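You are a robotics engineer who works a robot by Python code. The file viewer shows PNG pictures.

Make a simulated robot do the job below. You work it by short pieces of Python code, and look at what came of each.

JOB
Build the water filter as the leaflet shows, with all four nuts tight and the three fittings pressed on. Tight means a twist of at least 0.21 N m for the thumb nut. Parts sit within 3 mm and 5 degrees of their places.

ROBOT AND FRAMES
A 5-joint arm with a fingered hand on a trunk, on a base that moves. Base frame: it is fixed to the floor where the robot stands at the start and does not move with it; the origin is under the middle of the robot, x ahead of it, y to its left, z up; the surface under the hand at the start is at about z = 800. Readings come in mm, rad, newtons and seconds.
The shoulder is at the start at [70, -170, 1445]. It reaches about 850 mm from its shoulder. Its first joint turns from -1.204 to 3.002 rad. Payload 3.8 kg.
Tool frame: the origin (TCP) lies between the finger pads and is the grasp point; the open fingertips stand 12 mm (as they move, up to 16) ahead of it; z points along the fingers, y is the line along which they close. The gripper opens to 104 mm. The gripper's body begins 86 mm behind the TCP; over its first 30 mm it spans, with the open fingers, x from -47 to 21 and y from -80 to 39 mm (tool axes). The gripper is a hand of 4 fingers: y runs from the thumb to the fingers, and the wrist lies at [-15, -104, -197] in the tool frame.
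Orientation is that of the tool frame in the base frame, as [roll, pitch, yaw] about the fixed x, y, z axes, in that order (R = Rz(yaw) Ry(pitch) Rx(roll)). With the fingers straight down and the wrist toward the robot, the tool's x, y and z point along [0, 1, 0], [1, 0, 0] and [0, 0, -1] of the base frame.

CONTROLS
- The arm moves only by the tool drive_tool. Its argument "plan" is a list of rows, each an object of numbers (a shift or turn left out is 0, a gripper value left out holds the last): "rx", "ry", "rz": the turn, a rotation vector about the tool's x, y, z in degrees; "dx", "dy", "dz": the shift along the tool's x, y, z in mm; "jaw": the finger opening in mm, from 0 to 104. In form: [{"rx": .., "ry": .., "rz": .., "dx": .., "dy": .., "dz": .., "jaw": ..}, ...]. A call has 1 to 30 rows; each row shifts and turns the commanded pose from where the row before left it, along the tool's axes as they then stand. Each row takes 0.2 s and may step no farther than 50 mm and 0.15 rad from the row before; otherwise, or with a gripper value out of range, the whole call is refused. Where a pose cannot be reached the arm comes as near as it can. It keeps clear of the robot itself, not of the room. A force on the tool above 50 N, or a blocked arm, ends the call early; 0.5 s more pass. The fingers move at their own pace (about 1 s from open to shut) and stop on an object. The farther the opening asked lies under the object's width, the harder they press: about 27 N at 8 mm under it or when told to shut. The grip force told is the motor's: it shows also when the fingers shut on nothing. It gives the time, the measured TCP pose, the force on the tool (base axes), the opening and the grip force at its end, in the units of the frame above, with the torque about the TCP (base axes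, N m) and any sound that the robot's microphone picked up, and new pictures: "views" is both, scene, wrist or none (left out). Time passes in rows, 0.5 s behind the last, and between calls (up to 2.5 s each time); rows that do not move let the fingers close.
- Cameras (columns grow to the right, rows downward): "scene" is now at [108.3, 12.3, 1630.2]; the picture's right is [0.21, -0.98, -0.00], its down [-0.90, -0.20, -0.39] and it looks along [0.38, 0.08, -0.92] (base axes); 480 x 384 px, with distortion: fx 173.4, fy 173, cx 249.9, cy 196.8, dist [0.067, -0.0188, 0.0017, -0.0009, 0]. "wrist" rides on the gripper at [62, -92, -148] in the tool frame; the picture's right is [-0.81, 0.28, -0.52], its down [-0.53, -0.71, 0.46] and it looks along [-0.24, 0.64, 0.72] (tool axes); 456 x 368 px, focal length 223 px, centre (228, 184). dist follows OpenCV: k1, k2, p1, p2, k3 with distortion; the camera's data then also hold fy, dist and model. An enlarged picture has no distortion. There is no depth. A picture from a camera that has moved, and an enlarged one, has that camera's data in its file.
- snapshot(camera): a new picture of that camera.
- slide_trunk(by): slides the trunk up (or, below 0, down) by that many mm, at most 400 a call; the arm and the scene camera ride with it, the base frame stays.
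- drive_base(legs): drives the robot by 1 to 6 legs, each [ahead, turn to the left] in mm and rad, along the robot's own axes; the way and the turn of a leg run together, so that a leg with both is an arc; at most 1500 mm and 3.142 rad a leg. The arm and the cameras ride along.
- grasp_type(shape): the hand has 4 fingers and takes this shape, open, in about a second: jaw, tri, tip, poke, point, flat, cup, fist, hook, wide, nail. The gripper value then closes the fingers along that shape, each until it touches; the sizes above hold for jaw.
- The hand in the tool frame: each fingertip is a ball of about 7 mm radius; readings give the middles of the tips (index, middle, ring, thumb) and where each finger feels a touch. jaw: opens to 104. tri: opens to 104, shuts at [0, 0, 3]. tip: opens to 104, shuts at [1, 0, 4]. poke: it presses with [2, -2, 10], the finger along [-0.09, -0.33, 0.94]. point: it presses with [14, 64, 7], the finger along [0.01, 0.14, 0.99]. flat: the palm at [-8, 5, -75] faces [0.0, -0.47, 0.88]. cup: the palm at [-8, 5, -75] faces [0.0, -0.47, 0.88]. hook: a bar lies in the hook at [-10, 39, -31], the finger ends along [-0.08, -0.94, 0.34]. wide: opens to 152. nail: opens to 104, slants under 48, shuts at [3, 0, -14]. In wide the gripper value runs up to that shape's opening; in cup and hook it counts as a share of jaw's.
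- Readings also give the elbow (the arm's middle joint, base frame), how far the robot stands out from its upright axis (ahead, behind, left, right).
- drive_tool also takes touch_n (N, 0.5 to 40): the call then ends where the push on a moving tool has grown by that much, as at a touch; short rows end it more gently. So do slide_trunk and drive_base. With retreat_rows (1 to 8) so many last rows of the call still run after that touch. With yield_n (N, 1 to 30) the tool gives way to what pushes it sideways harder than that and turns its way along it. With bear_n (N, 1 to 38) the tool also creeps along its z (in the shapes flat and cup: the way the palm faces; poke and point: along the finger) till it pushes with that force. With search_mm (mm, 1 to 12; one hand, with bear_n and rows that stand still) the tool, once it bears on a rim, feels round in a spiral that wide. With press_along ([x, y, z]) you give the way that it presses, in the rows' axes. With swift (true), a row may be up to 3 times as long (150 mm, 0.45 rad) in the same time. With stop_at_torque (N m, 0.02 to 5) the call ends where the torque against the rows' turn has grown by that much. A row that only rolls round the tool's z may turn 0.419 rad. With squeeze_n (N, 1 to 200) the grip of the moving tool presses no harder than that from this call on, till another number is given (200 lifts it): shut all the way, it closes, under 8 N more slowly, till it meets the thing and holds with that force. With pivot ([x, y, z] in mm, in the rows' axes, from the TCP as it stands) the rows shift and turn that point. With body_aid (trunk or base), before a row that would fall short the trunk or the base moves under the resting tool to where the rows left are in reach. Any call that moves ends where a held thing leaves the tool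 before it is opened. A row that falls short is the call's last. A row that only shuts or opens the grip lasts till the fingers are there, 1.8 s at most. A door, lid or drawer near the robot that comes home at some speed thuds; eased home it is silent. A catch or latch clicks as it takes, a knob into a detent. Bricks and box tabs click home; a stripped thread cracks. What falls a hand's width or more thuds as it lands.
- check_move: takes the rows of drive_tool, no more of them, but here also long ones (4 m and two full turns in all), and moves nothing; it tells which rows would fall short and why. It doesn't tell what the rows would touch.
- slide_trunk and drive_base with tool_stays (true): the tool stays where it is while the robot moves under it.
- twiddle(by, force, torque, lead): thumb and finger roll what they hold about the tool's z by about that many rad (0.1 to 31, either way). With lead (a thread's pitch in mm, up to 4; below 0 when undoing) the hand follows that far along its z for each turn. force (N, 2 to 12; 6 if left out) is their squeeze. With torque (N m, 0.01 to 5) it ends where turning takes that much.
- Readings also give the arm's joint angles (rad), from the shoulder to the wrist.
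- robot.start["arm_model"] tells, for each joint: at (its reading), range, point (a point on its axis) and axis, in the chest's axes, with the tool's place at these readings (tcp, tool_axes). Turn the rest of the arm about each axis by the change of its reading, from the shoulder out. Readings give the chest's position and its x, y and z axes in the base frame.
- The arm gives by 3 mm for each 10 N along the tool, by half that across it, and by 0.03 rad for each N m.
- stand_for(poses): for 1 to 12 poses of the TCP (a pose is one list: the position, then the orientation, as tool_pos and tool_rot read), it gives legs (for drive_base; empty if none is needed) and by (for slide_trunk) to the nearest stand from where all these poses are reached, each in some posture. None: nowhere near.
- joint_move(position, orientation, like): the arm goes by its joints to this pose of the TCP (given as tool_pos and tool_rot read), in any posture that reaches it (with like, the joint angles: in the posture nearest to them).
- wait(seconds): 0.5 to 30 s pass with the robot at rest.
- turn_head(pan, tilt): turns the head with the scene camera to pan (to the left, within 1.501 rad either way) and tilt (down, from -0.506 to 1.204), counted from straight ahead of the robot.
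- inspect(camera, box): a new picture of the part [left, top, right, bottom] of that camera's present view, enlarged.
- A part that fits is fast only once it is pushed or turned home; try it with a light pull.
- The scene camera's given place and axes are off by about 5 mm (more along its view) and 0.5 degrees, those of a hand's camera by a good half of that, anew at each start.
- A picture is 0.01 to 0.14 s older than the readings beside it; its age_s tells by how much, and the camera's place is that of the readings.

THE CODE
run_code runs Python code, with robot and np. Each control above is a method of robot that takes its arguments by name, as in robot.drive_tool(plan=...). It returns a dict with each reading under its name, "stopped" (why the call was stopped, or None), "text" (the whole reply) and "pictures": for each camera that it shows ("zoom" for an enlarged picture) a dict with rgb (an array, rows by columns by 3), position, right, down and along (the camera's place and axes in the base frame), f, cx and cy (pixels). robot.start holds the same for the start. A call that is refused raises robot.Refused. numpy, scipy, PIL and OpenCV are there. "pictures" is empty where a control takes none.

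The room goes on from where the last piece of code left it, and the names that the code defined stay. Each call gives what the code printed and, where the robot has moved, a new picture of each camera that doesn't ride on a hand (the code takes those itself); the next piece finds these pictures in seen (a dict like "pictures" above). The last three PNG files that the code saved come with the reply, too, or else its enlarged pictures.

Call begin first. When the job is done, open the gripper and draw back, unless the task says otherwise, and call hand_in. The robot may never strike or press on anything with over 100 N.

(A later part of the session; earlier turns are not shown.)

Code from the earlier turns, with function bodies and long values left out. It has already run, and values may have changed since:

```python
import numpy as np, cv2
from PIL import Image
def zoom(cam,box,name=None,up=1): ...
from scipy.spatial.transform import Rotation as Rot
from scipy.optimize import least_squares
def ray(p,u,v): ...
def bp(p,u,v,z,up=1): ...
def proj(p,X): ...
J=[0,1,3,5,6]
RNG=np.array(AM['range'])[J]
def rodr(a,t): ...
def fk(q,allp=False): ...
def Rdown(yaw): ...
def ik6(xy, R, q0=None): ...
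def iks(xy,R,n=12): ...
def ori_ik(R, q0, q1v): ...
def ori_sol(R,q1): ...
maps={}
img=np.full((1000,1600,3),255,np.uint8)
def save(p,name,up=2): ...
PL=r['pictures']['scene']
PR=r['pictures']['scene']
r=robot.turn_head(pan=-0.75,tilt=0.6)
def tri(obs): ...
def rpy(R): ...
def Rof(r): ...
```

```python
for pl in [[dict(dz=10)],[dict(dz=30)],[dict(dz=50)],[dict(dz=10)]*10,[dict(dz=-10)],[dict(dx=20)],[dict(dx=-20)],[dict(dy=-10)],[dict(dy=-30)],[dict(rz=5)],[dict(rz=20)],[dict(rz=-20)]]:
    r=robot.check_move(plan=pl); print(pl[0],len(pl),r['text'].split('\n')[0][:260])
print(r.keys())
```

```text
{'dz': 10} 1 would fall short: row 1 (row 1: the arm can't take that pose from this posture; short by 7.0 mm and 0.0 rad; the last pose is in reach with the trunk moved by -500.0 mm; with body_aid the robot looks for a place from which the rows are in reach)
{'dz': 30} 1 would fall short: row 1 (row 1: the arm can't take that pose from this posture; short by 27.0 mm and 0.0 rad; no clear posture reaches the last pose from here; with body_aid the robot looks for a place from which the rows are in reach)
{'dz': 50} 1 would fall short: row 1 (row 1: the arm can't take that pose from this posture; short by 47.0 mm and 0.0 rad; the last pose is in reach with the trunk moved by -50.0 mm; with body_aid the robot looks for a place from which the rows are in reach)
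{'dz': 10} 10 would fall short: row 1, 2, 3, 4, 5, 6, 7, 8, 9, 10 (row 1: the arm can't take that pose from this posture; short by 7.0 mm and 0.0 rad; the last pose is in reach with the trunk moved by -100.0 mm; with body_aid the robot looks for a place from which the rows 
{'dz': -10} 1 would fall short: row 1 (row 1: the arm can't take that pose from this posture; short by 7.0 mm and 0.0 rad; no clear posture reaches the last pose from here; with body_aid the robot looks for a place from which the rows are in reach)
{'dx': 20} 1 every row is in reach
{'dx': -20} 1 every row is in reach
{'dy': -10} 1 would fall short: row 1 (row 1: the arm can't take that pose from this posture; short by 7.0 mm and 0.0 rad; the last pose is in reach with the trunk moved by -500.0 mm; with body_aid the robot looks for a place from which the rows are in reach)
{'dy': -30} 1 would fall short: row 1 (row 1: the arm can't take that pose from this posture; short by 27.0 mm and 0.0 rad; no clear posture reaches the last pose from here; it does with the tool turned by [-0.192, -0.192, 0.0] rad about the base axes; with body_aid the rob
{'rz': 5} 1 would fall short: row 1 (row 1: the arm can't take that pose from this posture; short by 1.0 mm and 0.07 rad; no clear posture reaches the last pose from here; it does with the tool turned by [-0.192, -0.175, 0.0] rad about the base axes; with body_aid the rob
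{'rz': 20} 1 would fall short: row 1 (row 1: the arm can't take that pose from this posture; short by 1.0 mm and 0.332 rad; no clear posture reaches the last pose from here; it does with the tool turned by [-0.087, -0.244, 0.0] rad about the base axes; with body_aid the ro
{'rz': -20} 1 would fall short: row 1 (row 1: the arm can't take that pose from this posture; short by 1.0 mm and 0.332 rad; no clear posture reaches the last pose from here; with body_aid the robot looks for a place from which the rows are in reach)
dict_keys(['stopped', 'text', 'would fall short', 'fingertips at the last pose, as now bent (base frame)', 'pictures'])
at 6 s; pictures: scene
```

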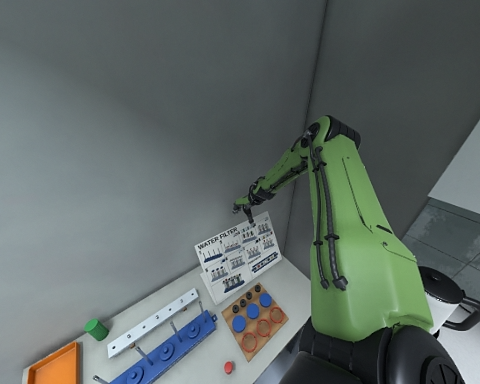

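```python
def brief(r):
    ks=['time','tool_pos','tool_rot','wrist_force','moment','opening','grasp_force','joint angles','chest position','robot x, y, heading']
    print(' | '.join(f"{k}: {r[k]}" for k in ks if k in r), '| STOP:',r.get('stopped'))
    ex=[l for l in r['text'].split('\n') if l.split(':')[0] not in ks+['shape','fingertips','elbow','trunk travel left (down, up)','stands out','chest axes','head pan, tilt']]
    if ex: print('   ',ex)
S0=robot.start['pictures']['scene']
print(tri([ray(S0,338,142),ray(PR,88,244),ray(seen['scene'],194,246)]))
print(tri([ray(S0,457.5,171),ray(PR,163.5,166.5),ray(seen['scene'],267,210.5)]))
r=robot.drive_tool(plan=[dict(dz=5)]*4+[{}]*3); brief(r)
r=robot.drive_tool(plan=[{}]*5); brief(r)
r=robot.drive_tool(plan=[dict(dz=-5)]*4+[{}]*3); brief(r)
```

```text
(array([ 683.63, -244.14, 1032.21]), [0.5132518403366214, 1.0946341411168117, 1.6035504597565569])
(array([ 644.31, -700.56, 1011.31]), [2.687447475464584, 3.1596240905312785, 1.6428308605638775])
time: 6.7 | tool_pos: [564.7, -442.7, 1149.4] | tool_rot: [-3.138, 0.003, 1.567] | wrist_force: [-0.3, -0.1, 0.9] | moment: [0.02, 0.02, 0.02] | opening: 103.9 | grasp_force: 0.0 | joint angles: [-0.932, 2.299, 0.0, 1.518, 0.0, 0.047, 2.3] | chest position: [0.1, -0.7, 1443.6] | robot x, y, heading: [-0.6, -3.6, -0.0] | STOP: None
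    ["out of reach, approached as far as the arm can: row 2 (row 2: the arm can't take that pose from this posture; short by 7.0 mm and 0.0 rad)", "joints allow a turn about the tool's z of: [0.0, 0.0]"]
time: 7.8 | tool_pos: [564.7, -442.5, 1149.3] | tool_rot: [-3.138, 0.003, 1.567] | wrist_force: [0.0, 0.3, 0.4] | moment: [-0.01, -0.01, 0.0] | opening: 103.9 | grasp_force: 0.1 | joint angles: [-0.932, 2.3, 0.0, 1.518, 0.0, 0.047, 2.3] | chest position: [0.2, -0.6, 1443.6] | robot x, y, heading: [-0.6, -3.6, -0.0] | STOP: None
    ['mean force: [0.12, 0.16, -0.34]', "joints allow a turn about the tool's z of: [0.0, 0.0]"]
time: 8.4 | tool_pos: [566.7, -440.7, 1153.5] | tool_rot: [-3.141, 0.0, 1.572] | wrist_force: [0.6, 0.8, -0.3] | moment: [0.02, -0.01, -0.01] | opening: 103.9 | grasp_force: 0.1 | joint angles: [-0.925, 2.299, 0.0, 1.517, 0.0, 0.052, 2.299] | chest position: [0.1, -0.6, 1443.6] | robot x, y, heading: [-0.6, -3.6, -0.0] | STOP: None
    ["out of reach, approached as far as the arm can: row 2 (row 2: the arm can't take that pose from this posture; short by 6.0 mm and 0.0 rad)", "joints allow a turn about the tool's z of: [0.0, 0.0]"]
at 8 s; pictures: scene
```

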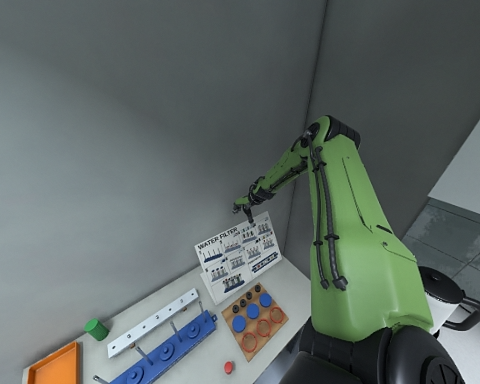

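```python
def ik5(p,q0,zdir=(0,0,-1)):
    zd=np.array(zdir,float)
    def res(q):
        pp,Rq=fk(q); return np.r_[(pp-p)/300,Rq[:,2]-zd]
    s=least_squares(res,np.clip(q0,RNG[:,0]+1e-3,RNG[:,1]-1e-3),bounds=(RNG[:,0],RNG[:,1]),xtol=1e-12,ftol=1e-12,gtol=1e-12)
    return s.x,np.linalg.norm(s.fun)*300
def yawof(R): return np.degrees(np.arctan2(R[1,1],R[0,1]))
QD=np.array([0.2,0,1.3,-0.9,0])
for z in [-650,-550,-450,-350,-250]:
  for x in [300,400,500,600,700]:
    s=''
    for y in [-385,-285,-185,-85,15]:
        q,e=ik5(np.array([x,y,z]),QD)
        s+=f'{yawof(fk(q)[1]):7.1f}' if e<.5 else '      -'
    q,e=ik5(np.array([x,-185,z]),QD); ps=fk(q,True)[2]
    print(z,x,s,q,round(e),'elbow',ps[2].round(),'wrist',ps[3].round())
```

```text
-650 300   -25.2  -13.3   -3.0    7.0   18.3 [-0.46  0.07  1.64 -0.53  0.11] 0 elbow [ -55. -194. -316.] wrist [ 195. -194. -453.]
-650 400   -30.3  -16.3   -3.8    8.6   22.0 [-0.19  0.06  1.45 -0.62  0.1 ] 0 elbow [  34. -189. -338.] wrist [ 295. -193. -453.]
-650 500   -30.4  -17.0   -3.9    9.0   22.3 [ 0.11  0.05  1.14 -0.6   0.08] 0 elbow [ 136. -186. -334.] wrist [ 395. -193. -453.]
-650 600       -      -   -3.7    8.3      - [ 0.56  0.04  0.43 -0.34  0.06] 0 elbow [ 274. -182. -272.] wrist [ 495. -193. -453.]
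-650 700       -      -      -      -      - [ 0.76  0.04  0.19 -0.26  0.05] 66 elbow [ 324. -182. -226.] wrist [ 537. -192. -415.]
-550 300   -29.6  -15.2   -3.5    8.2      - [-0.56  0.1   2.06 -0.85  0.15] 0 elbow [ -85. -204. -301.] wrist [ 195. -193. -353.]
-550 400   -38.7  -20.2   -4.6   10.6   27.7 [-0.26  0.08  1.88 -0.97  0.13] 0 elbow [  10. -196. -334.] wrist [ 295. -191. -353.]
-550 500   -37.0  -20.4   -4.7   10.8   26.9 [ 0.03  0.06  1.59 -0.98  0.1 ] 0 elbow [ 110. -190. -338.] wrist [ 395. -191. -353.]
-550 600   -32.2  -18.5   -4.3    9.8   23.8 [ 0.35  0.05  1.17 -0.88  0.07] 0 elbow [ 213. -185. -309.] wrist [ 495. -192. -353.]
-550 700       -      -      -      -      - [ 0.89  0.04  0.19 -0.43  0.04] 7 elbow [ 352. -182. -191.] wrist [ 588. -193. -350.]
-450 300   -61.8  -21.9   -5.0   11.7      - [-0.57  0.15  2.41 -1.21  0.21] 0 elbow [ -85. -219. -299.] wrist [ 195. -191. -253.]
-450 400   -55.2  -27.2   -6.1   14.1      - [-0.23  0.1   2.2  -1.33  0.16] 0 elbow [  22. -203. -336.] wrist [ 295. -189. -253.]
-450 500   -46.2  -25.2   -5.8   13.3   33.3 [ 0.07  0.07  1.91 -1.33  0.12] 0 elbow [ 122. -194. -336.] wrist [ 395. -189. -253.]
-450 600   -37.7  -21.6   -5.1   11.5   27.7 [ 0.35  0.06  1.52 -1.23  0.09] 0 elbow [ 215. -188. -308.] wrist [ 495. -191. -253.]
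-450 700   -28.8  -17.4   -4.1    9.3   21.6 [ 0.7   0.04  0.94 -0.99  0.06] 0 elbow [ 310. -184. -241.] wrist [ 595. -192. -253.]
-350 300       -      -      -      -      - [-0.33  0.14  2.51 -1.58  0.23] 56 elbow [ -10. -217. -328.] wrist [ 238. -187. -191.]
-350 400       -  -36.8   -8.2   18.9      - [-0.06  0.11  2.45 -1.75  0.19] 0 elbow [  79. -207. -338.] wrist [ 294. -185. -153.]
-350 500   -55.5  -30.6   -7.1   16.1      - [ 0.2   0.08  2.12 -1.69  0.13] 0 elbow [ 168. -197. -325.] wrist [ 394. -187. -153.]
-350 600   -42.6  -24.6   -5.8   13.0   31.3 [ 0.46  0.06  1.73 -1.54  0.09] 0 elbow [ 245. -190. -291.] wrist [ 495. -189. -153.]
-350 700   -31.9  -19.0   -4.5   10.1   23.7 [ 0.74  0.05  1.21 -1.31  0.06] 0 elbow [ 320. -185. -230.] wrist [ 595. -192. -153.]
-250 300       -      -      -      -      - [ 0.06  0.11  2.51 -2.01  0.18] 113 elbow [ 119. -208. -335.] wrist [ 297. -184. -113.]
-250 400       -      -      -      -      - [ 0.18  0.1   2.51 -2.01  0.16] 39 elbow [ 158. -205. -327.] wrist [ 309. -183.  -86.]
-250 500       -      -      -      -      - [ 0.43  0.08  2.24 -2.01  0.13] 6 elbow [ 237. -198. -296.] wrist [ 394. -185.  -58.]
-250 600   -44.9  -26.3   -6.2   14.0   33.1 [ 0.63  0.07  1.83 -1.82  0.09] 0 elbow [ 294. -191. -255.] wrist [ 495. -188.  -53.]
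-250 700   -32.6  -19.7   -4.7   10.5   24.3 [ 0.87  0.05  1.33 -1.56  0.05] 0 elbow [ 348. -186. -196.] wrist [ 595. -191.  -53.]
at 8 s; pictures: none, as the robot has not moved
```

```python
def q5(r): return np.array(r['joint angles'])[J]
def q7(q): 
    o=np.zeros(7); o[J]=q; return o.tolist()
qa=q5(r)
for tgt in [(520,-154,-290),(560,-154,-260),(480,-154,-320)]:
    qb,e=ik5(np.array(tgt),QD); print(tgt,qb,e)
    for t in np.linspace(0,1,9):
        p,R,ps=fk(qa+(qb-qa)*t,True); c=np.array([0,0,1443.6]); print('  ',(p+c).round(),(ps[2]+c).round(),(ps[3]+c).round(),R[:,2])
```

```text
(520, -154, -290) [ 0.38 -0.    2.13 -1.86 -0.  ] 3.752961563818362e-10
   [ 566. -441. 1152.] [ 268. -423. 1556.] [ 461. -456. 1349.] [ 0. -0. -1.]
   [ 551. -516. 1172.] [ 191. -476. 1528.] [ 404. -497. 1339.] [ 0.23 -0.12 -0.97]
   [ 523. -563. 1168.] [ 124. -505. 1470.] [ 359. -506. 1310.] [ 0.33 -0.26 -0.91]
   [ 496. -575. 1144.] [  78. -506. 1390.] [ 337. -486. 1273.] [ 0.33 -0.36 -0.87]
   [ 481. -548. 1109.] [  61. -479. 1302.] [ 337. -441. 1243.] [ 0.26 -0.4  -0.88]
   [ 483. -483. 1080.] [  76. -427. 1221.] [ 356. -379. 1232.] [ 0.16 -0.35 -0.92]
   [ 498. -387. 1071.] [ 115. -354. 1161.] [ 383. -308. 1246.] [ 0.08 -0.24 -0.97]
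   [ 515. -273. 1096.] [ 170. -265. 1132.] [ 407. -236. 1288.] [ 0.02 -0.11 -0.99]
   [ 520. -154. 1154.] [ 224. -169. 1140.] [ 416. -169. 1351.] [-0. -0. -1.]
(560, -154, -260) [ 0.53 -0.    1.99 -1.88 -0.  ] 3.047696152764855e-13
   [ 566. -441. 1152.] [ 268. -423. 1556.] [ 461. -456. 1349.] [ 0. -0. -1.]
   [ 558. -524. 1184.] [ 190. -476. 1530.] [ 407. -502. 1347.] [ 0.25 -0.14 -0.96]
   [ 533. -580. 1189.] [ 123. -505. 1472.] [ 365. -516. 1322.] [ 0.36 -0.29 -0.89]
   [ 507. -600. 1168.] [  81. -506. 1391.] [ 346. -500. 1286.] [ 0.35 -0.4  -0.85]
   [ 494. -577. 1130.] [  72. -479. 1302.] [ 352. -458. 1256.] [ 0.27 -0.43 -0.86]
   [ 503. -511. 1097.] [  97. -427. 1222.] [ 379. -397. 1244.] [ 0.17 -0.36 -0.92]
   [ 527. -408. 1088.] [ 147. -354. 1168.] [ 414. -323. 1261.] [ 0.08 -0.24 -0.97]
   [ 552. -283. 1117.] [ 210. -265. 1148.] [ 444. -245. 1309.] [ 0.02 -0.1  -0.99]
   [ 560. -154. 1184.] [ 268. -169. 1166.] [ 456. -169. 1381.] [ 0. -0. -1.]
(480, -154, -320) [ 0.22 -0.    2.24 -1.82 -0.  ] 3.8055986928190654e-13
   [ 566. -441. 1152.] [ 268. -423. 1556.] [ 461. -456. 1349.] [ 0. -0. -1.]
   [ 543. -508. 1160.] [ 193. -476. 1526.] [ 401. -494. 1331.] [ 0.2  -0.11 -0.97]
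   [ 512. -546. 1148.] [ 125. -505. 1468.] [ 353. -499. 1297.] [ 0.3  -0.23 -0.93]
   [ 483. -552. 1120.] [  74. -506. 1390.] [ 326. -474. 1259.] [ 0.3  -0.32 -0.9 ]
   [ 465. -521. 1087.] [  50. -479. 1303.] [ 320. -427. 1229.] [ 0.24 -0.36 -0.9 ]
   [ 460. -458. 1060.] [  53. -427. 1221.] [ 332. -365. 1218.] [ 0.15 -0.33 -0.93]
   [ 467. -368. 1052.] [  81. -354. 1157.] [ 351. -296. 1230.] [ 0.07 -0.23 -0.97]
   [ 477. -262. 1073.] [ 126. -265. 1121.] [ 369. -229. 1266.] [ 0.02 -0.12 -0.99]
   [ 480. -154. 1124.] [ 174. -169. 1119.] [ 376. -169. 1321.] [ 0. -0. -1.]
at 8 s; pictures: none, as the robot has not moved
```

```python
r=robot.slide_trunk(by=30); brief(r)
qb,e=ik5(np.array([520,-154,-290]),QD)
r=robot.joint_move(position=[520,-154,1184],orientation=rpy(Rdown(0)),like=q7(qb)); brief(r)
r=robot.turn_head(pan=0,tilt=1.1); print(r['text'])
```

```text
time: 9.5 | tool_pos: [566.0, -442.9, 1182.4] | tool_rot: [-3.141, 0.0, 1.572] | wrist_force: [0.2, -0.4, -0.5] | moment: [0.0, 0.03, 0.02] | opening: 103.9 | grasp_force: 0.0 | joint angles: [-0.927, 2.299, 0.0, 1.515, 0.0, 0.054, 2.299] | chest position: [0.5, -0.9, 1475.3] | robot x, y, heading: [-0.6, -3.6, -0.0] | STOP: None
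time: 14.7 | tool_pos: [520.1, -154.0, 1183.6] | tool_rot: [-3.141, 0.0, 1.574] | wrist_force: [1.0, 0.2, 0.1] | moment: [0.01, -0.01, -0.02] | opening: 103.7 | grasp_force: 0.0 | joint angles: [0.379, 0.0, 0.0, 2.126, 0.0, -1.859, -0.002] | chest position: [-0.2, -0.5, 1475.6] | robot x, y, heading: [-0.6, -3.6, -0.0] | STOP: None
time: 16.2
tool_pos: [520.3, -153.8, 1183.4]
tool_rot: [-3.139, 0.0, 1.572]
wrist_force: [0.7, 0.4, 0.4]
moment: [0.04, 0.02, 0.01]
opening: 103.7
grasp_force: 0.0
shape: jaw
fingertips: [[6.6, 58.1, 3.4], [-10.6, 59.4, 3.7], [-29.2, 59.5, 0.3], [-0.6, -58.4, 2.3]]
joint angles: [0.379, -0.002, 0.0, 2.124, 0.0, -1.859, 0.0]
elbow: [224.3, -170.1, 1169.2]
trunk travel left (down, up): [-928.0, 12.0]
robot x, y, heading: [-0.6, -3.6, -0.0]
stands out: [596.0, 272.0, 309.0, 309.0]
chest position: [-0.1, -0.5, 1475.6]
chest axes: [[1.0, 0.0, -0.0001], [0.0, 1.0, 0.0001], [0.0001, -0.0001, 1.0]]
head pan, tilt: [0.0, 1.1]
at 16 s; pictures: scene
```

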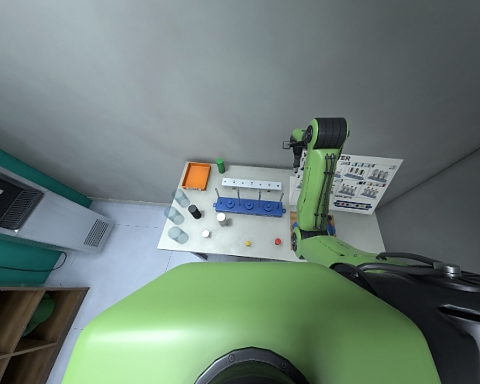

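```python
import time
ST={'r':r}
def upd(r):
    if 'tool_pos' in r: ST['r']=r
    return r
def chest(r=None):
    r=r or ST['r']; Rc=Rot.from_matrix(np.array(r['chest axes']).T).as_matrix(); return np.array(r['chest position']),Rc
def cur():
    r=ST['r']; return np.array(r['tool_pos']),Rof(r)
def plan_rows(way,step=20,rstep=4.0,jaw=None,verbose=False):
    """way: list of (pos, zdir) in world; straight legs; yaw follows the arm"""
    r=ST['r']; c,Rc=chest(); q=q5(r); p,R=cur()
    pm,Rm=fk(q); off=p-(c+Rc@pm); Roff=(Rc@Rm).T@R
    rows=[];qs=[]
    for (pt,zd) in way:
        pt=np.array(pt,float); z0=R[:,2].copy(); zd=z0 if zd is None else np.array(zd,float)/np.linalg.norm(zd)
        n=int(max(1,np.ceil(np.linalg.norm(pt-p)/step),np.ceil(np.degrees(np.arccos(np.clip(z0@zd,-1,1)))/rstep)))
        while True:
            rr=[];qq=[];pp,RR,qi=p.copy(),R.copy(),q.copy();ok=True
            for i in range(1,n+1):
                pi=p+(pt-p)*i/n; zi=z0+(zd-z0)*i/n; zi/=np.linalg.norm(zi)
                qi,e=ik5(Rc.T@(pi-off-c),qi,Rc.T@zi)
                if e>0.5: raise RuntimeError(f'unreachable {pi} e={e:.1f} q={qi}')
                Ri=Rc@fk(qi)[1]
                d=RR.T@(pi-pp); w=Rot.from_matrix(RR.T@Ri).as_rotvec(degrees=True)
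                if np.linalg.norm(w)>7.5: ok=False;break
                rr.append(dict(dx=d[0],dy=d[1],dz=d[2],rx=w[0],ry=w[1],rz=w[2])); qq.append(qi); pp,RR=pi,Ri
            if ok: break
            n=int(n*1.5)+1
            if n>200: raise RuntimeError('singular')
        rows+=rr;qs+=qq;p,R,q=pp,RR,qi
    rows=[{k:float(v) for k,v in w.items()} for w in rows]
    if jaw is not None: rows[0]['jaw']=jaw
    return rows,qs,R
DOWN=(0,0,-1)
def go(pt,zd=DOWN,step=20,jaw=None,quiet=False,**kw):
    rows,qs,R=plan_rows([(pt,zd)],step=step,jaw=jaw)
    rows=rows+[{}]
    for i in range(0,len(rows),30):
        r=upd(robot.drive_tool(plan=rows[i:i+30],**kw))
        if r['stopped'] or 'out of reach' in r['text']: brief(r); return r
    if not quiet: brief(r)
    return r
def trunk(by,quiet=False,**kw):
    r=upd(robot.slide_trunk(by=float(by),**kw))
    if not quiet or r['stopped']: brief(r)
    return r
def mosaic(cam,box=None,k=3):
    """undistorted high-res picture of box, by tiles"""
    W,H=(456,368) if cam=='wrist' else (480,384)
    if box is None: box=[0,0,W,H]
    tw,th=W/k,H/k; nx=int(np.ceil((box[2]-box[0])/(tw*0.92)-0.08)); ny=int(np.ceil((box[3]-box[1])/(th*0.92)-0.08))
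    xs=np.linspace(box[0],box[2]-tw,nx) if nx>1 else [np.clip((box[0]+box[2]-tw)/2,0,W-tw)]
    ys=np.linspace(box[1],box[3]-th,ny) if ny>1 else [np.clip((box[1]+box[3]-th)/2,0,H-th)]
    T=[robot.inspect(camera=cam,box=[float(x),float(y),float(x+tw),float(y+th)])['pictures']['zoom'] for y in ys for x in xs]
    f=T[0]['f']
    x0=min(-t['cx']*f/t['f'] for t in T);y0=min(-t['cy']*f/t['f'] for t in T)
    x1=max((W-t['cx'])*f/t['f'] for t in T);y1=max((H-t['cy'])*f/t['f'] for t in T)
    w,h=int(x1-x0),int(y1-y0); acc=np.zeros((h,w,3),np.float32); ws=np.zeros((h,w),np.float32)
    wy=np.minimum(np.arange(H)+1,H-np.arange(H));wx=np.minimum(np.arange(W)+1,W-np.arange(W)); wt=np.outer(np.clip(wy,0,30),np.clip(wx,0,30)).astype(np.float32)
    for t in T:
        s=f/t['f']; M=np.array([[s,0,-t['cx']*s-x0],[0,s,-t['cy']*s-y0]])
        ww=cv2.warpAffine(wt,M,(w,h)); acc+=cv2.warpAffine(t['rgb'].astype(np.float32),M,(w,h),flags=cv2.INTER_CUBIC,borderMode=cv2.BORDER_REPLICATE)*ww[...,None]; ws+=ww
    p={k_:T[0][k_] for k_ in ['position','right','down','along']}; p.update(f=f,cx=-x0,cy=-y0,rgb=np.clip(acc/np.maximum(ws,1e-6)[...,None],0,255).astype(np.uint8),cam=cam,r=ST['r'])
    return p
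t=time.time(); M1=mosaic('wrist'); print(time.time()-t,M1['rgb'].shape,M1['f'],M1['cx'],M1['cy']); save(M1,'a.png',1)
t=time.time(); M2=mosaic('scene',[155,140,340,262],6); print(time.time()-t,M2['rgb'].shape); save(M2,'b.png',1)
```

```text
15.48921251296997 (1103, 1367, 3) 668.0 683.8 551.9
4.732106447219849 (731, 1102, 3)
at 16 s; pictures: a.png, b.png
```

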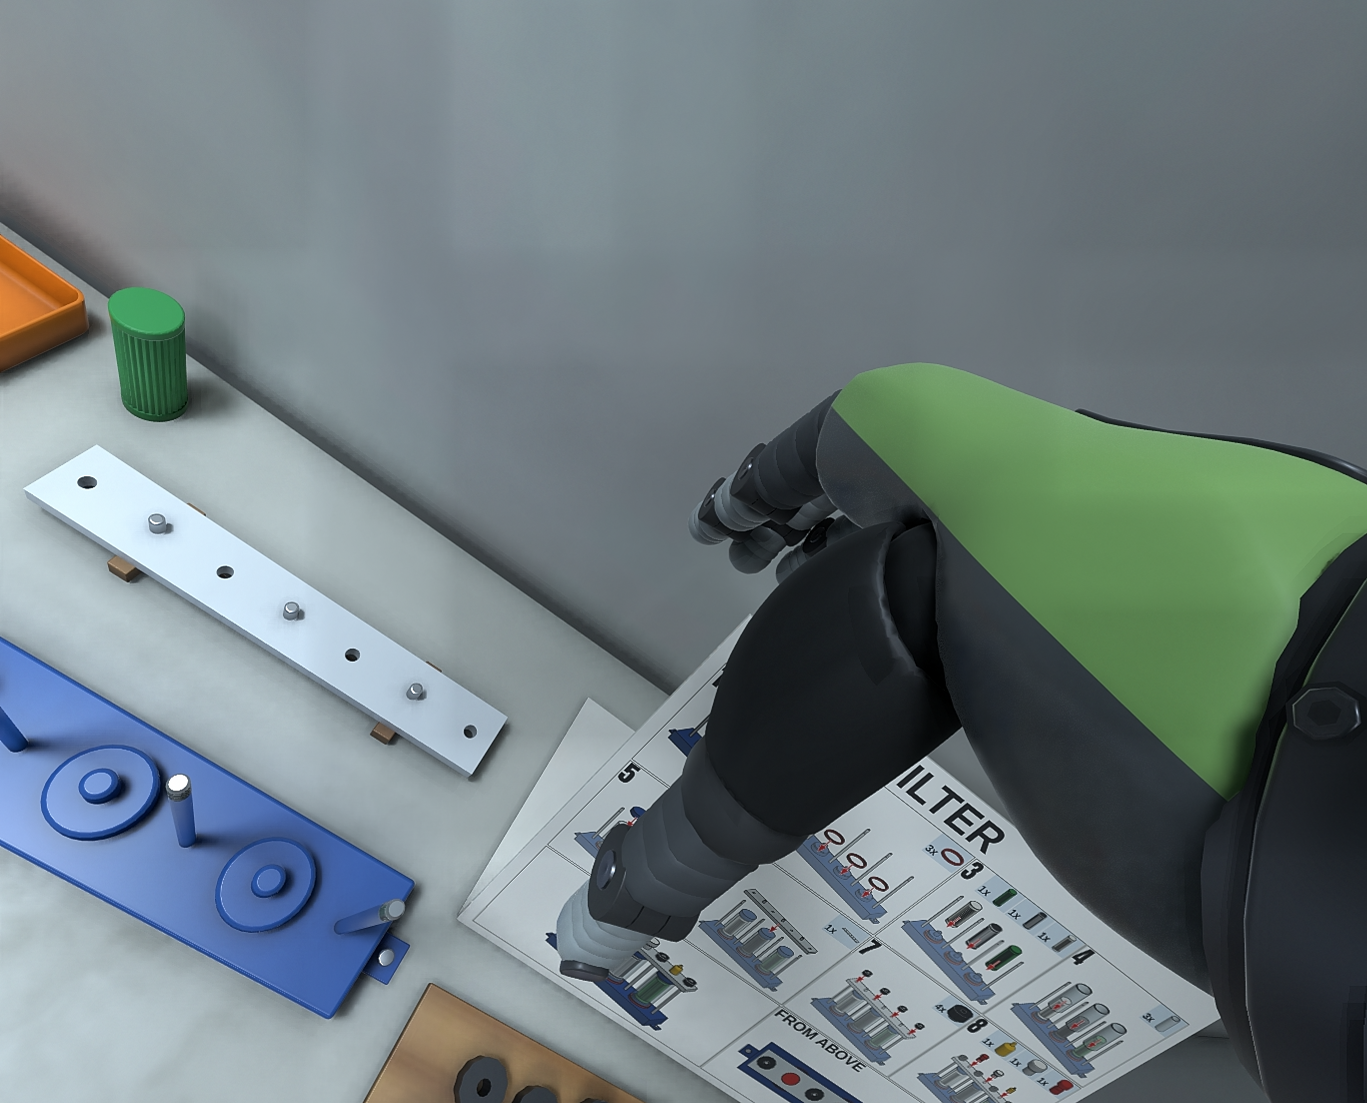

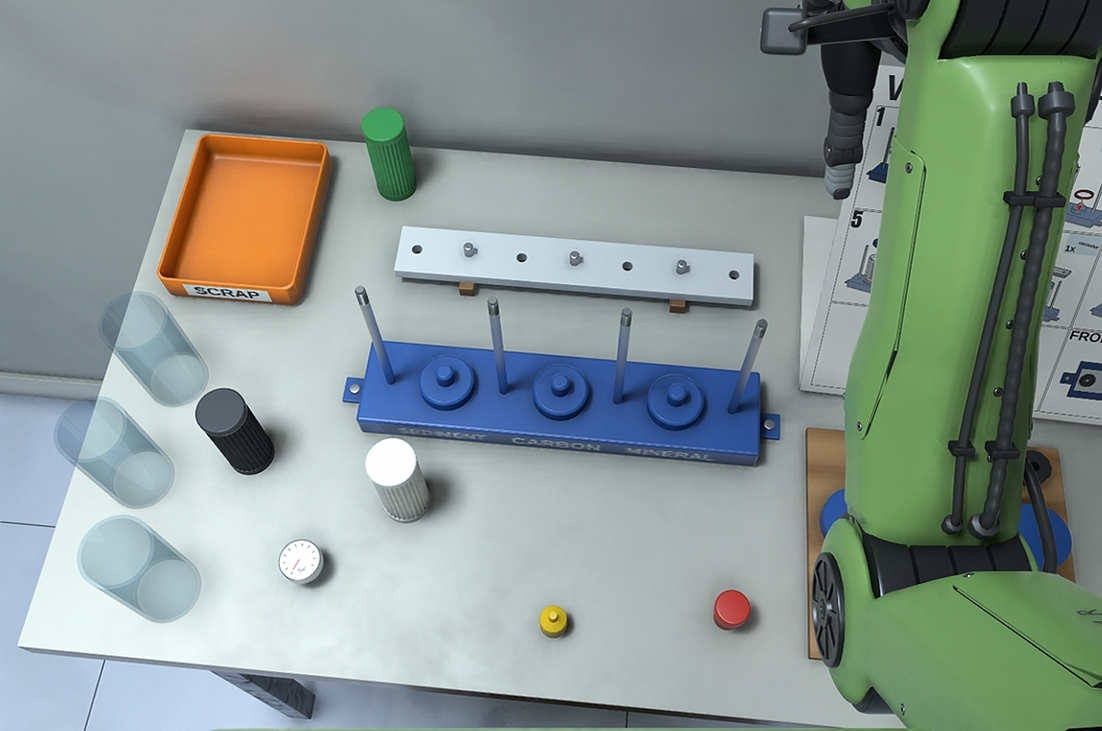

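```python
V={'w0':M1,'s0':M2}
go((400,-154,1080)); V['w1']=mosaic('wrist',[0,110,340,368])
go((330,-290,980)); V['w2']=mosaic('wrist',[0,0,340,368])
save(V['w1'],'a.png',1); save(V['w2'],'b.png',1)
```

```text
time: 18.3 | tool_pos: [400.5, -154.6, 1080.6] | tool_rot: [-3.141, -0.002, 1.574] | wrist_force: [0.1, -0.2, -0.1] | moment: [-0.03, -0.01, 0.02] | opening: 103.7 | grasp_force: 0.1 | joint angles: [-0.148, -0.002, 0.0, 2.349, 0.0, -1.555, -0.002] | chest position: [0.1, -0.5, 1475.6] | robot x, y, heading: [-0.6, -3.6, -0.0] | STOP: None
    ["joints allow a turn about the tool's z of: [0.0, 0.0]"]
time: 20.8 | tool_pos: [330.4, -289.7, 979.2] | tool_rot: [3.14, -0.005, 1.192] | wrist_force: [-0.8, -1.2, 0.0] | moment: [0.01, -0.03, 0.01] | opening: 103.7 | grasp_force: 0.1 | joint angles: [-0.51, 0.48, 0.0, 2.157, 0.0, -1.082, 0.74] | chest position: [-0.1, -0.5, 1475.6] | robot x, y, heading: [-0.6, -3.6, -0.0] | STOP: None
    ["joints allow a turn about the tool's z of: [0.0, 0.0]"]
at 21 s; pictures: scene, a.png, b.png
```

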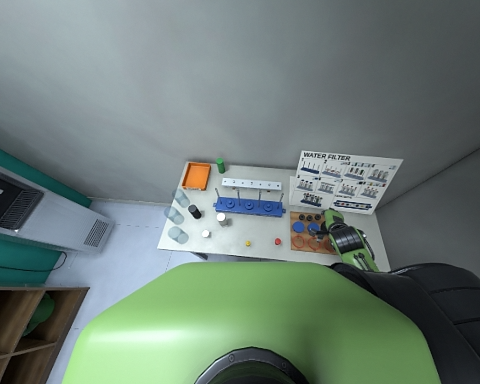

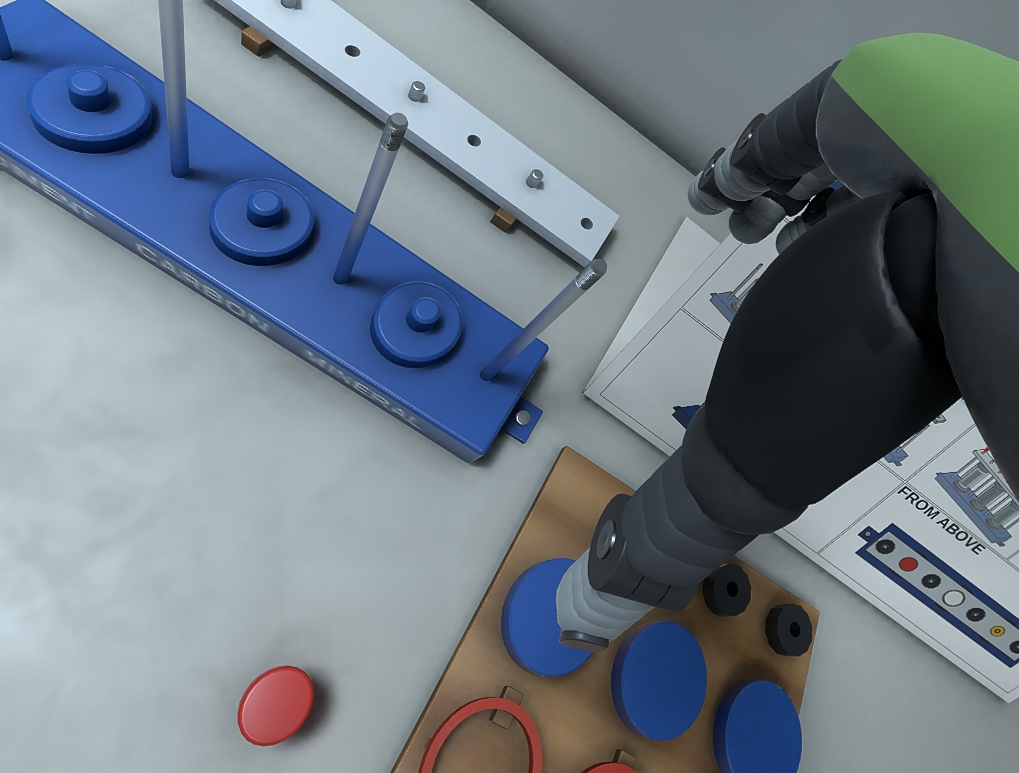

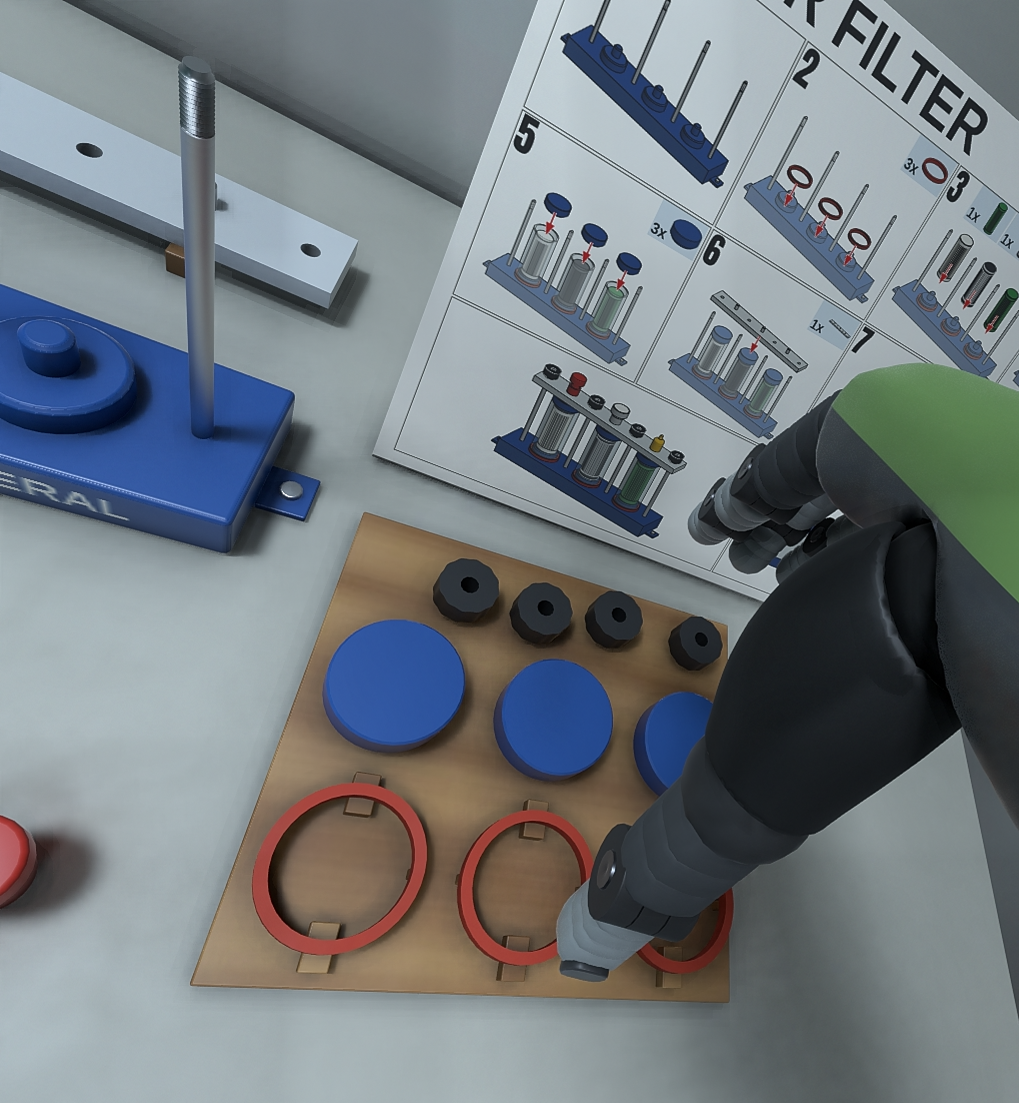

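```python
def zd(fwd=0,left=0):
    v=np.array([np.tan(np.radians(fwd)),np.tan(np.radians(left)),-1.]); return v/np.linalg.norm(v)
trunk(-60,True)
go((290,-260,880),zd(25,-10)); V['w3']=mosaic('wrist',[0,0,340,368])
save(V['w3'],'a.png',1)
zoom('wrist',[80,190,232,312],'b.png',2)
```

```text
time: 24.6 | tool_pos: [288.2, -260.8, 878.3] | tool_rot: [2.783, 0.299, 1.867] | wrist_force: [-0.1, 0.1, -0.3] | moment: [0.0, -0.03, -0.01] | opening: 103.7 | grasp_force: 0.1 | joint angles: [-0.759, 0.419, 0.0, 1.913, 0.0, -0.105, 0.0] | chest position: [-0.4, 1.0, 1415.7] | robot x, y, heading: [-0.6, -3.6, -0.0] | STOP: None
    ["joints allow a turn about the tool's z of: [0.0, 0.0]"]
at 25 s; pictures: scene, a.png, b.png
```

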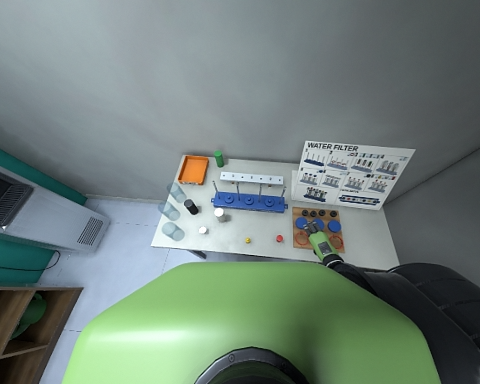

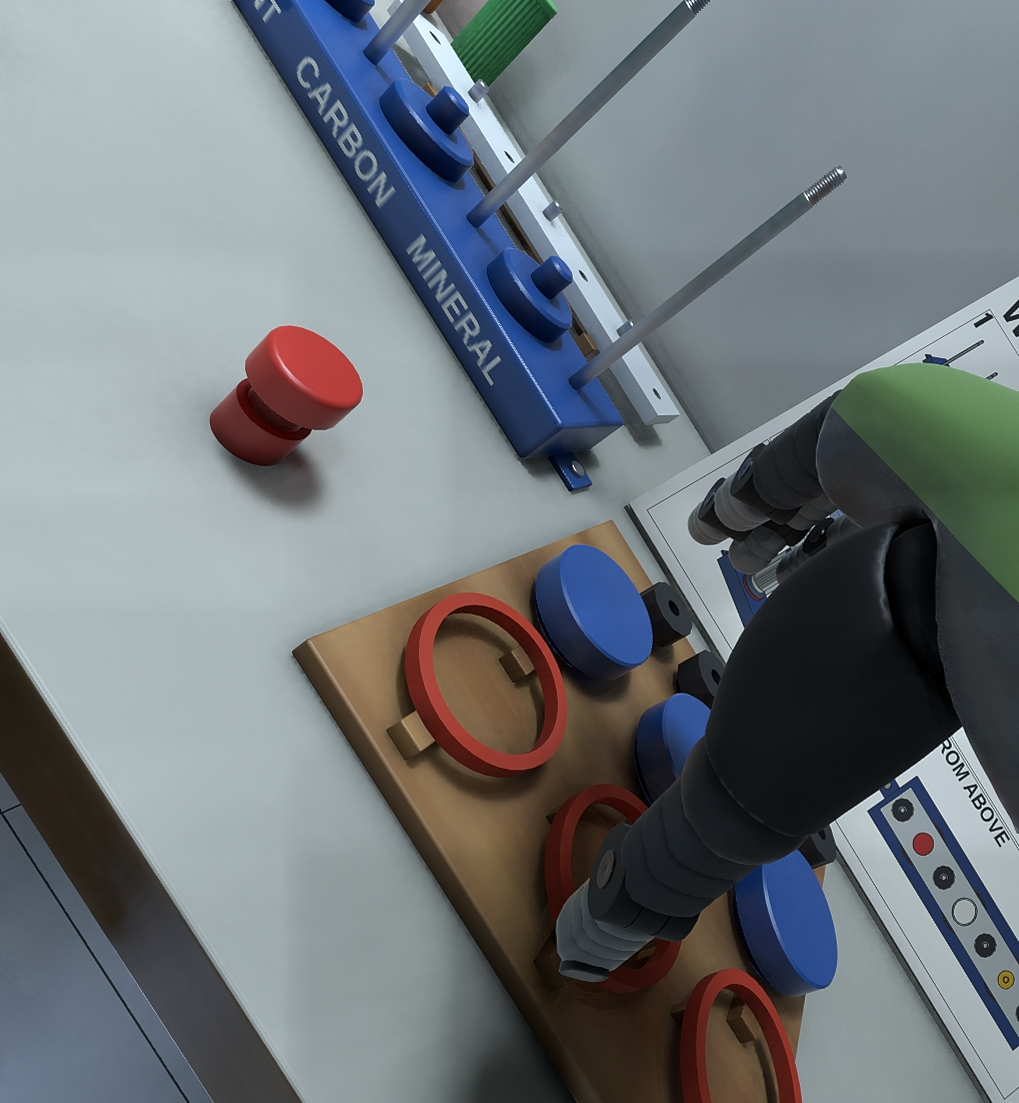

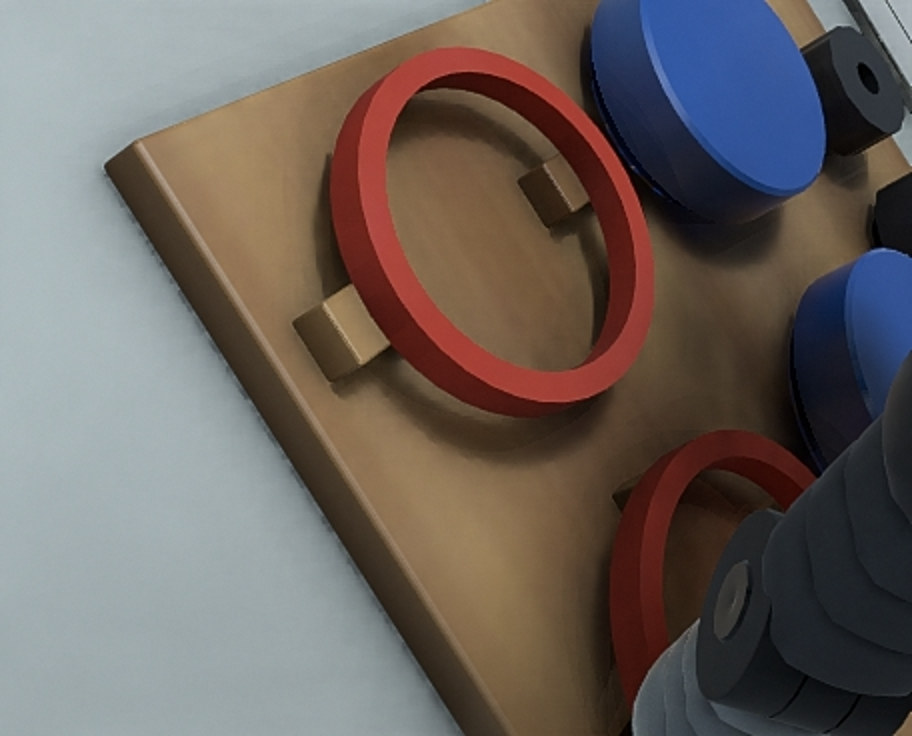

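```python
go((310,-260,940),zd(10,0),quiet=True)
trunk(55,True)
go((400,-330,1020),zd(-12,-15)); V['w4']=mosaic('wrist',[0,0,340,368])
go((380,-200,1060),zd(0,0),quiet=True)
go((420,-20,1030),zd(10,15)); V['w5']=mosaic('wrist',[0,0,340,368])
save(V['w4'],'a.png',.7); save(V['w5'],'b.png',1)
```

```text
time: 30.0 | tool_pos: [401.6, -328.2, 1020.2] | tool_rot: [-2.998, 0.299, 1.349] | wrist_force: [0.0, -0.3, 0.4] | moment: [0.01, -0.01, 0.0] | opening: 103.7 | grasp_force: 0.0 | joint angles: [-0.113, 0.426, 0.0, 2.054, 0.0, -1.525, 0.283] | chest position: [0.7, -0.7, 1471.0] | robot x, y, heading: [-0.6, -3.6, -0.0] | STOP: None
    ["joints allow a turn about the tool's z of: [0.0, 0.0]"]
Traceback (most recent call last):
  File "code18", line 6, in <module>
    go((420,-20,1030),zd(10,15)); V['w5']=mosaic('wrist',[0,0,340,368])
    ~~^^^^^^^^^^^^^^^^^^^^^^^^^^
  File "code15", line 38, in go
    rows,qs,R=plan_rows([(pt,zd)],step=step,jaw=jaw)
              ~~~~~~~~~^^^^^^^^^^^^^^^^^^^^^^^^^^^^^
  File "code15", line 24, in plan_rows
    if e>0.5: raise RuntimeError(f'unreachable {pi} e={e:.1f} q={qi}')
              ^^^^^^^^^^^^^^^^^^^^^^^^^^^^^^^^^^^^^^^^^^^^^^^^^^^^^^^^
RuntimeError: unreachable [ 420.  -20. 1030.] e=3.8 q=[-0.29 -0.4   2.12 -1.03 -0.17]
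at 32 s; pictures: scene, 125_zoom.png, 126_zoom.png, 127_zoom.png
```

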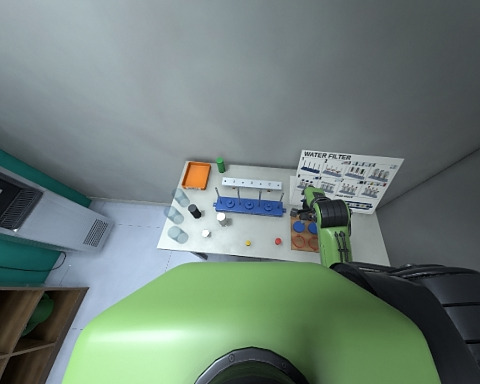

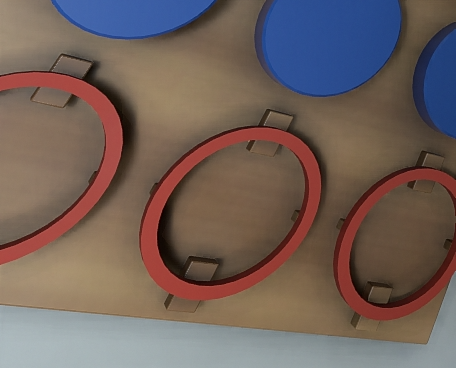

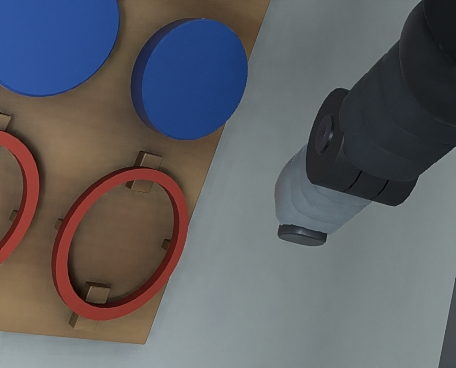

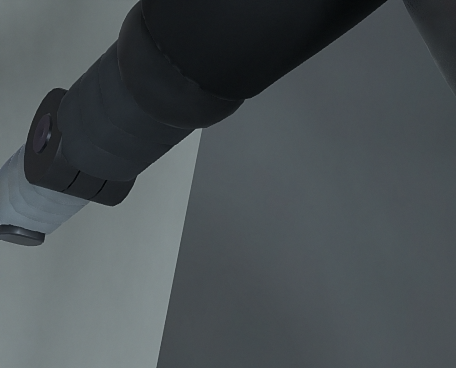

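```python
go((420,-60,1040),zd(8,10)); V['w5']=mosaic('wrist',[0,0,340,368])
save(V['w5'],'a.png',1)
go((300,-120,1010),zd(-5,0)); V['w6']=mosaic('wrist',[0,0,340,368]); save(V['w6'],'b.png',1)
V['s1']=mosaic('scene',[155,140,410,262],6); save(V['s1'],'c.png',1)
```

```text
time: 33.4 | tool_pos: [410.7, -98.6, 1045.3] | tool_rot: [3.04, -0.126, 1.574] | wrist_force: [0.5, 0.1, -0.6] | moment: [-0.04, -0.01, 0.0] | opening: 103.7 | grasp_force: 0.0 | joint angles: [-0.25, -0.175, 0.0, 2.25, 0.0, -1.253, -0.061] | chest position: [1.9, 1.0, 1470.1] | robot x, y, heading: [-0.6, -3.6, -0.0] | STOP: None
    ["out of reach, approached as far as the arm can: row 6 (row 6: the arm would meet the robot's body; short by 4.0 mm and 0.0 rad)", "joints allow a turn about the tool's z of: [0.0, 0.0]"]
time: 34.3 | tool_pos: [370.1, -105.3, 1033.4] | tool_rot: [3.105, -0.083, 1.607] | wrist_force: [-0.7, -0.6, -0.1] | moment: [0.02, 0.01, 0.01] | opening: 103.7 | grasp_force: 0.1 | joint angles: [-0.339, -0.168, 0.0, 2.307, 0.0, -1.292, -0.119] | chest position: [1.2, -1.0, 1470.0] | robot x, y, heading: [-0.6, -3.6, -0.0] | STOP: None
    ["out of reach, approached as far as the arm can: row 3 (row 3: the arm would meet the robot's body; short by 17.0 mm and 0.035 rad)", "joints allow a turn about the tool's z of: [0.0, 0.0]"]
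at 34 s; pictures: scene, a.png, b.png, c.png
```

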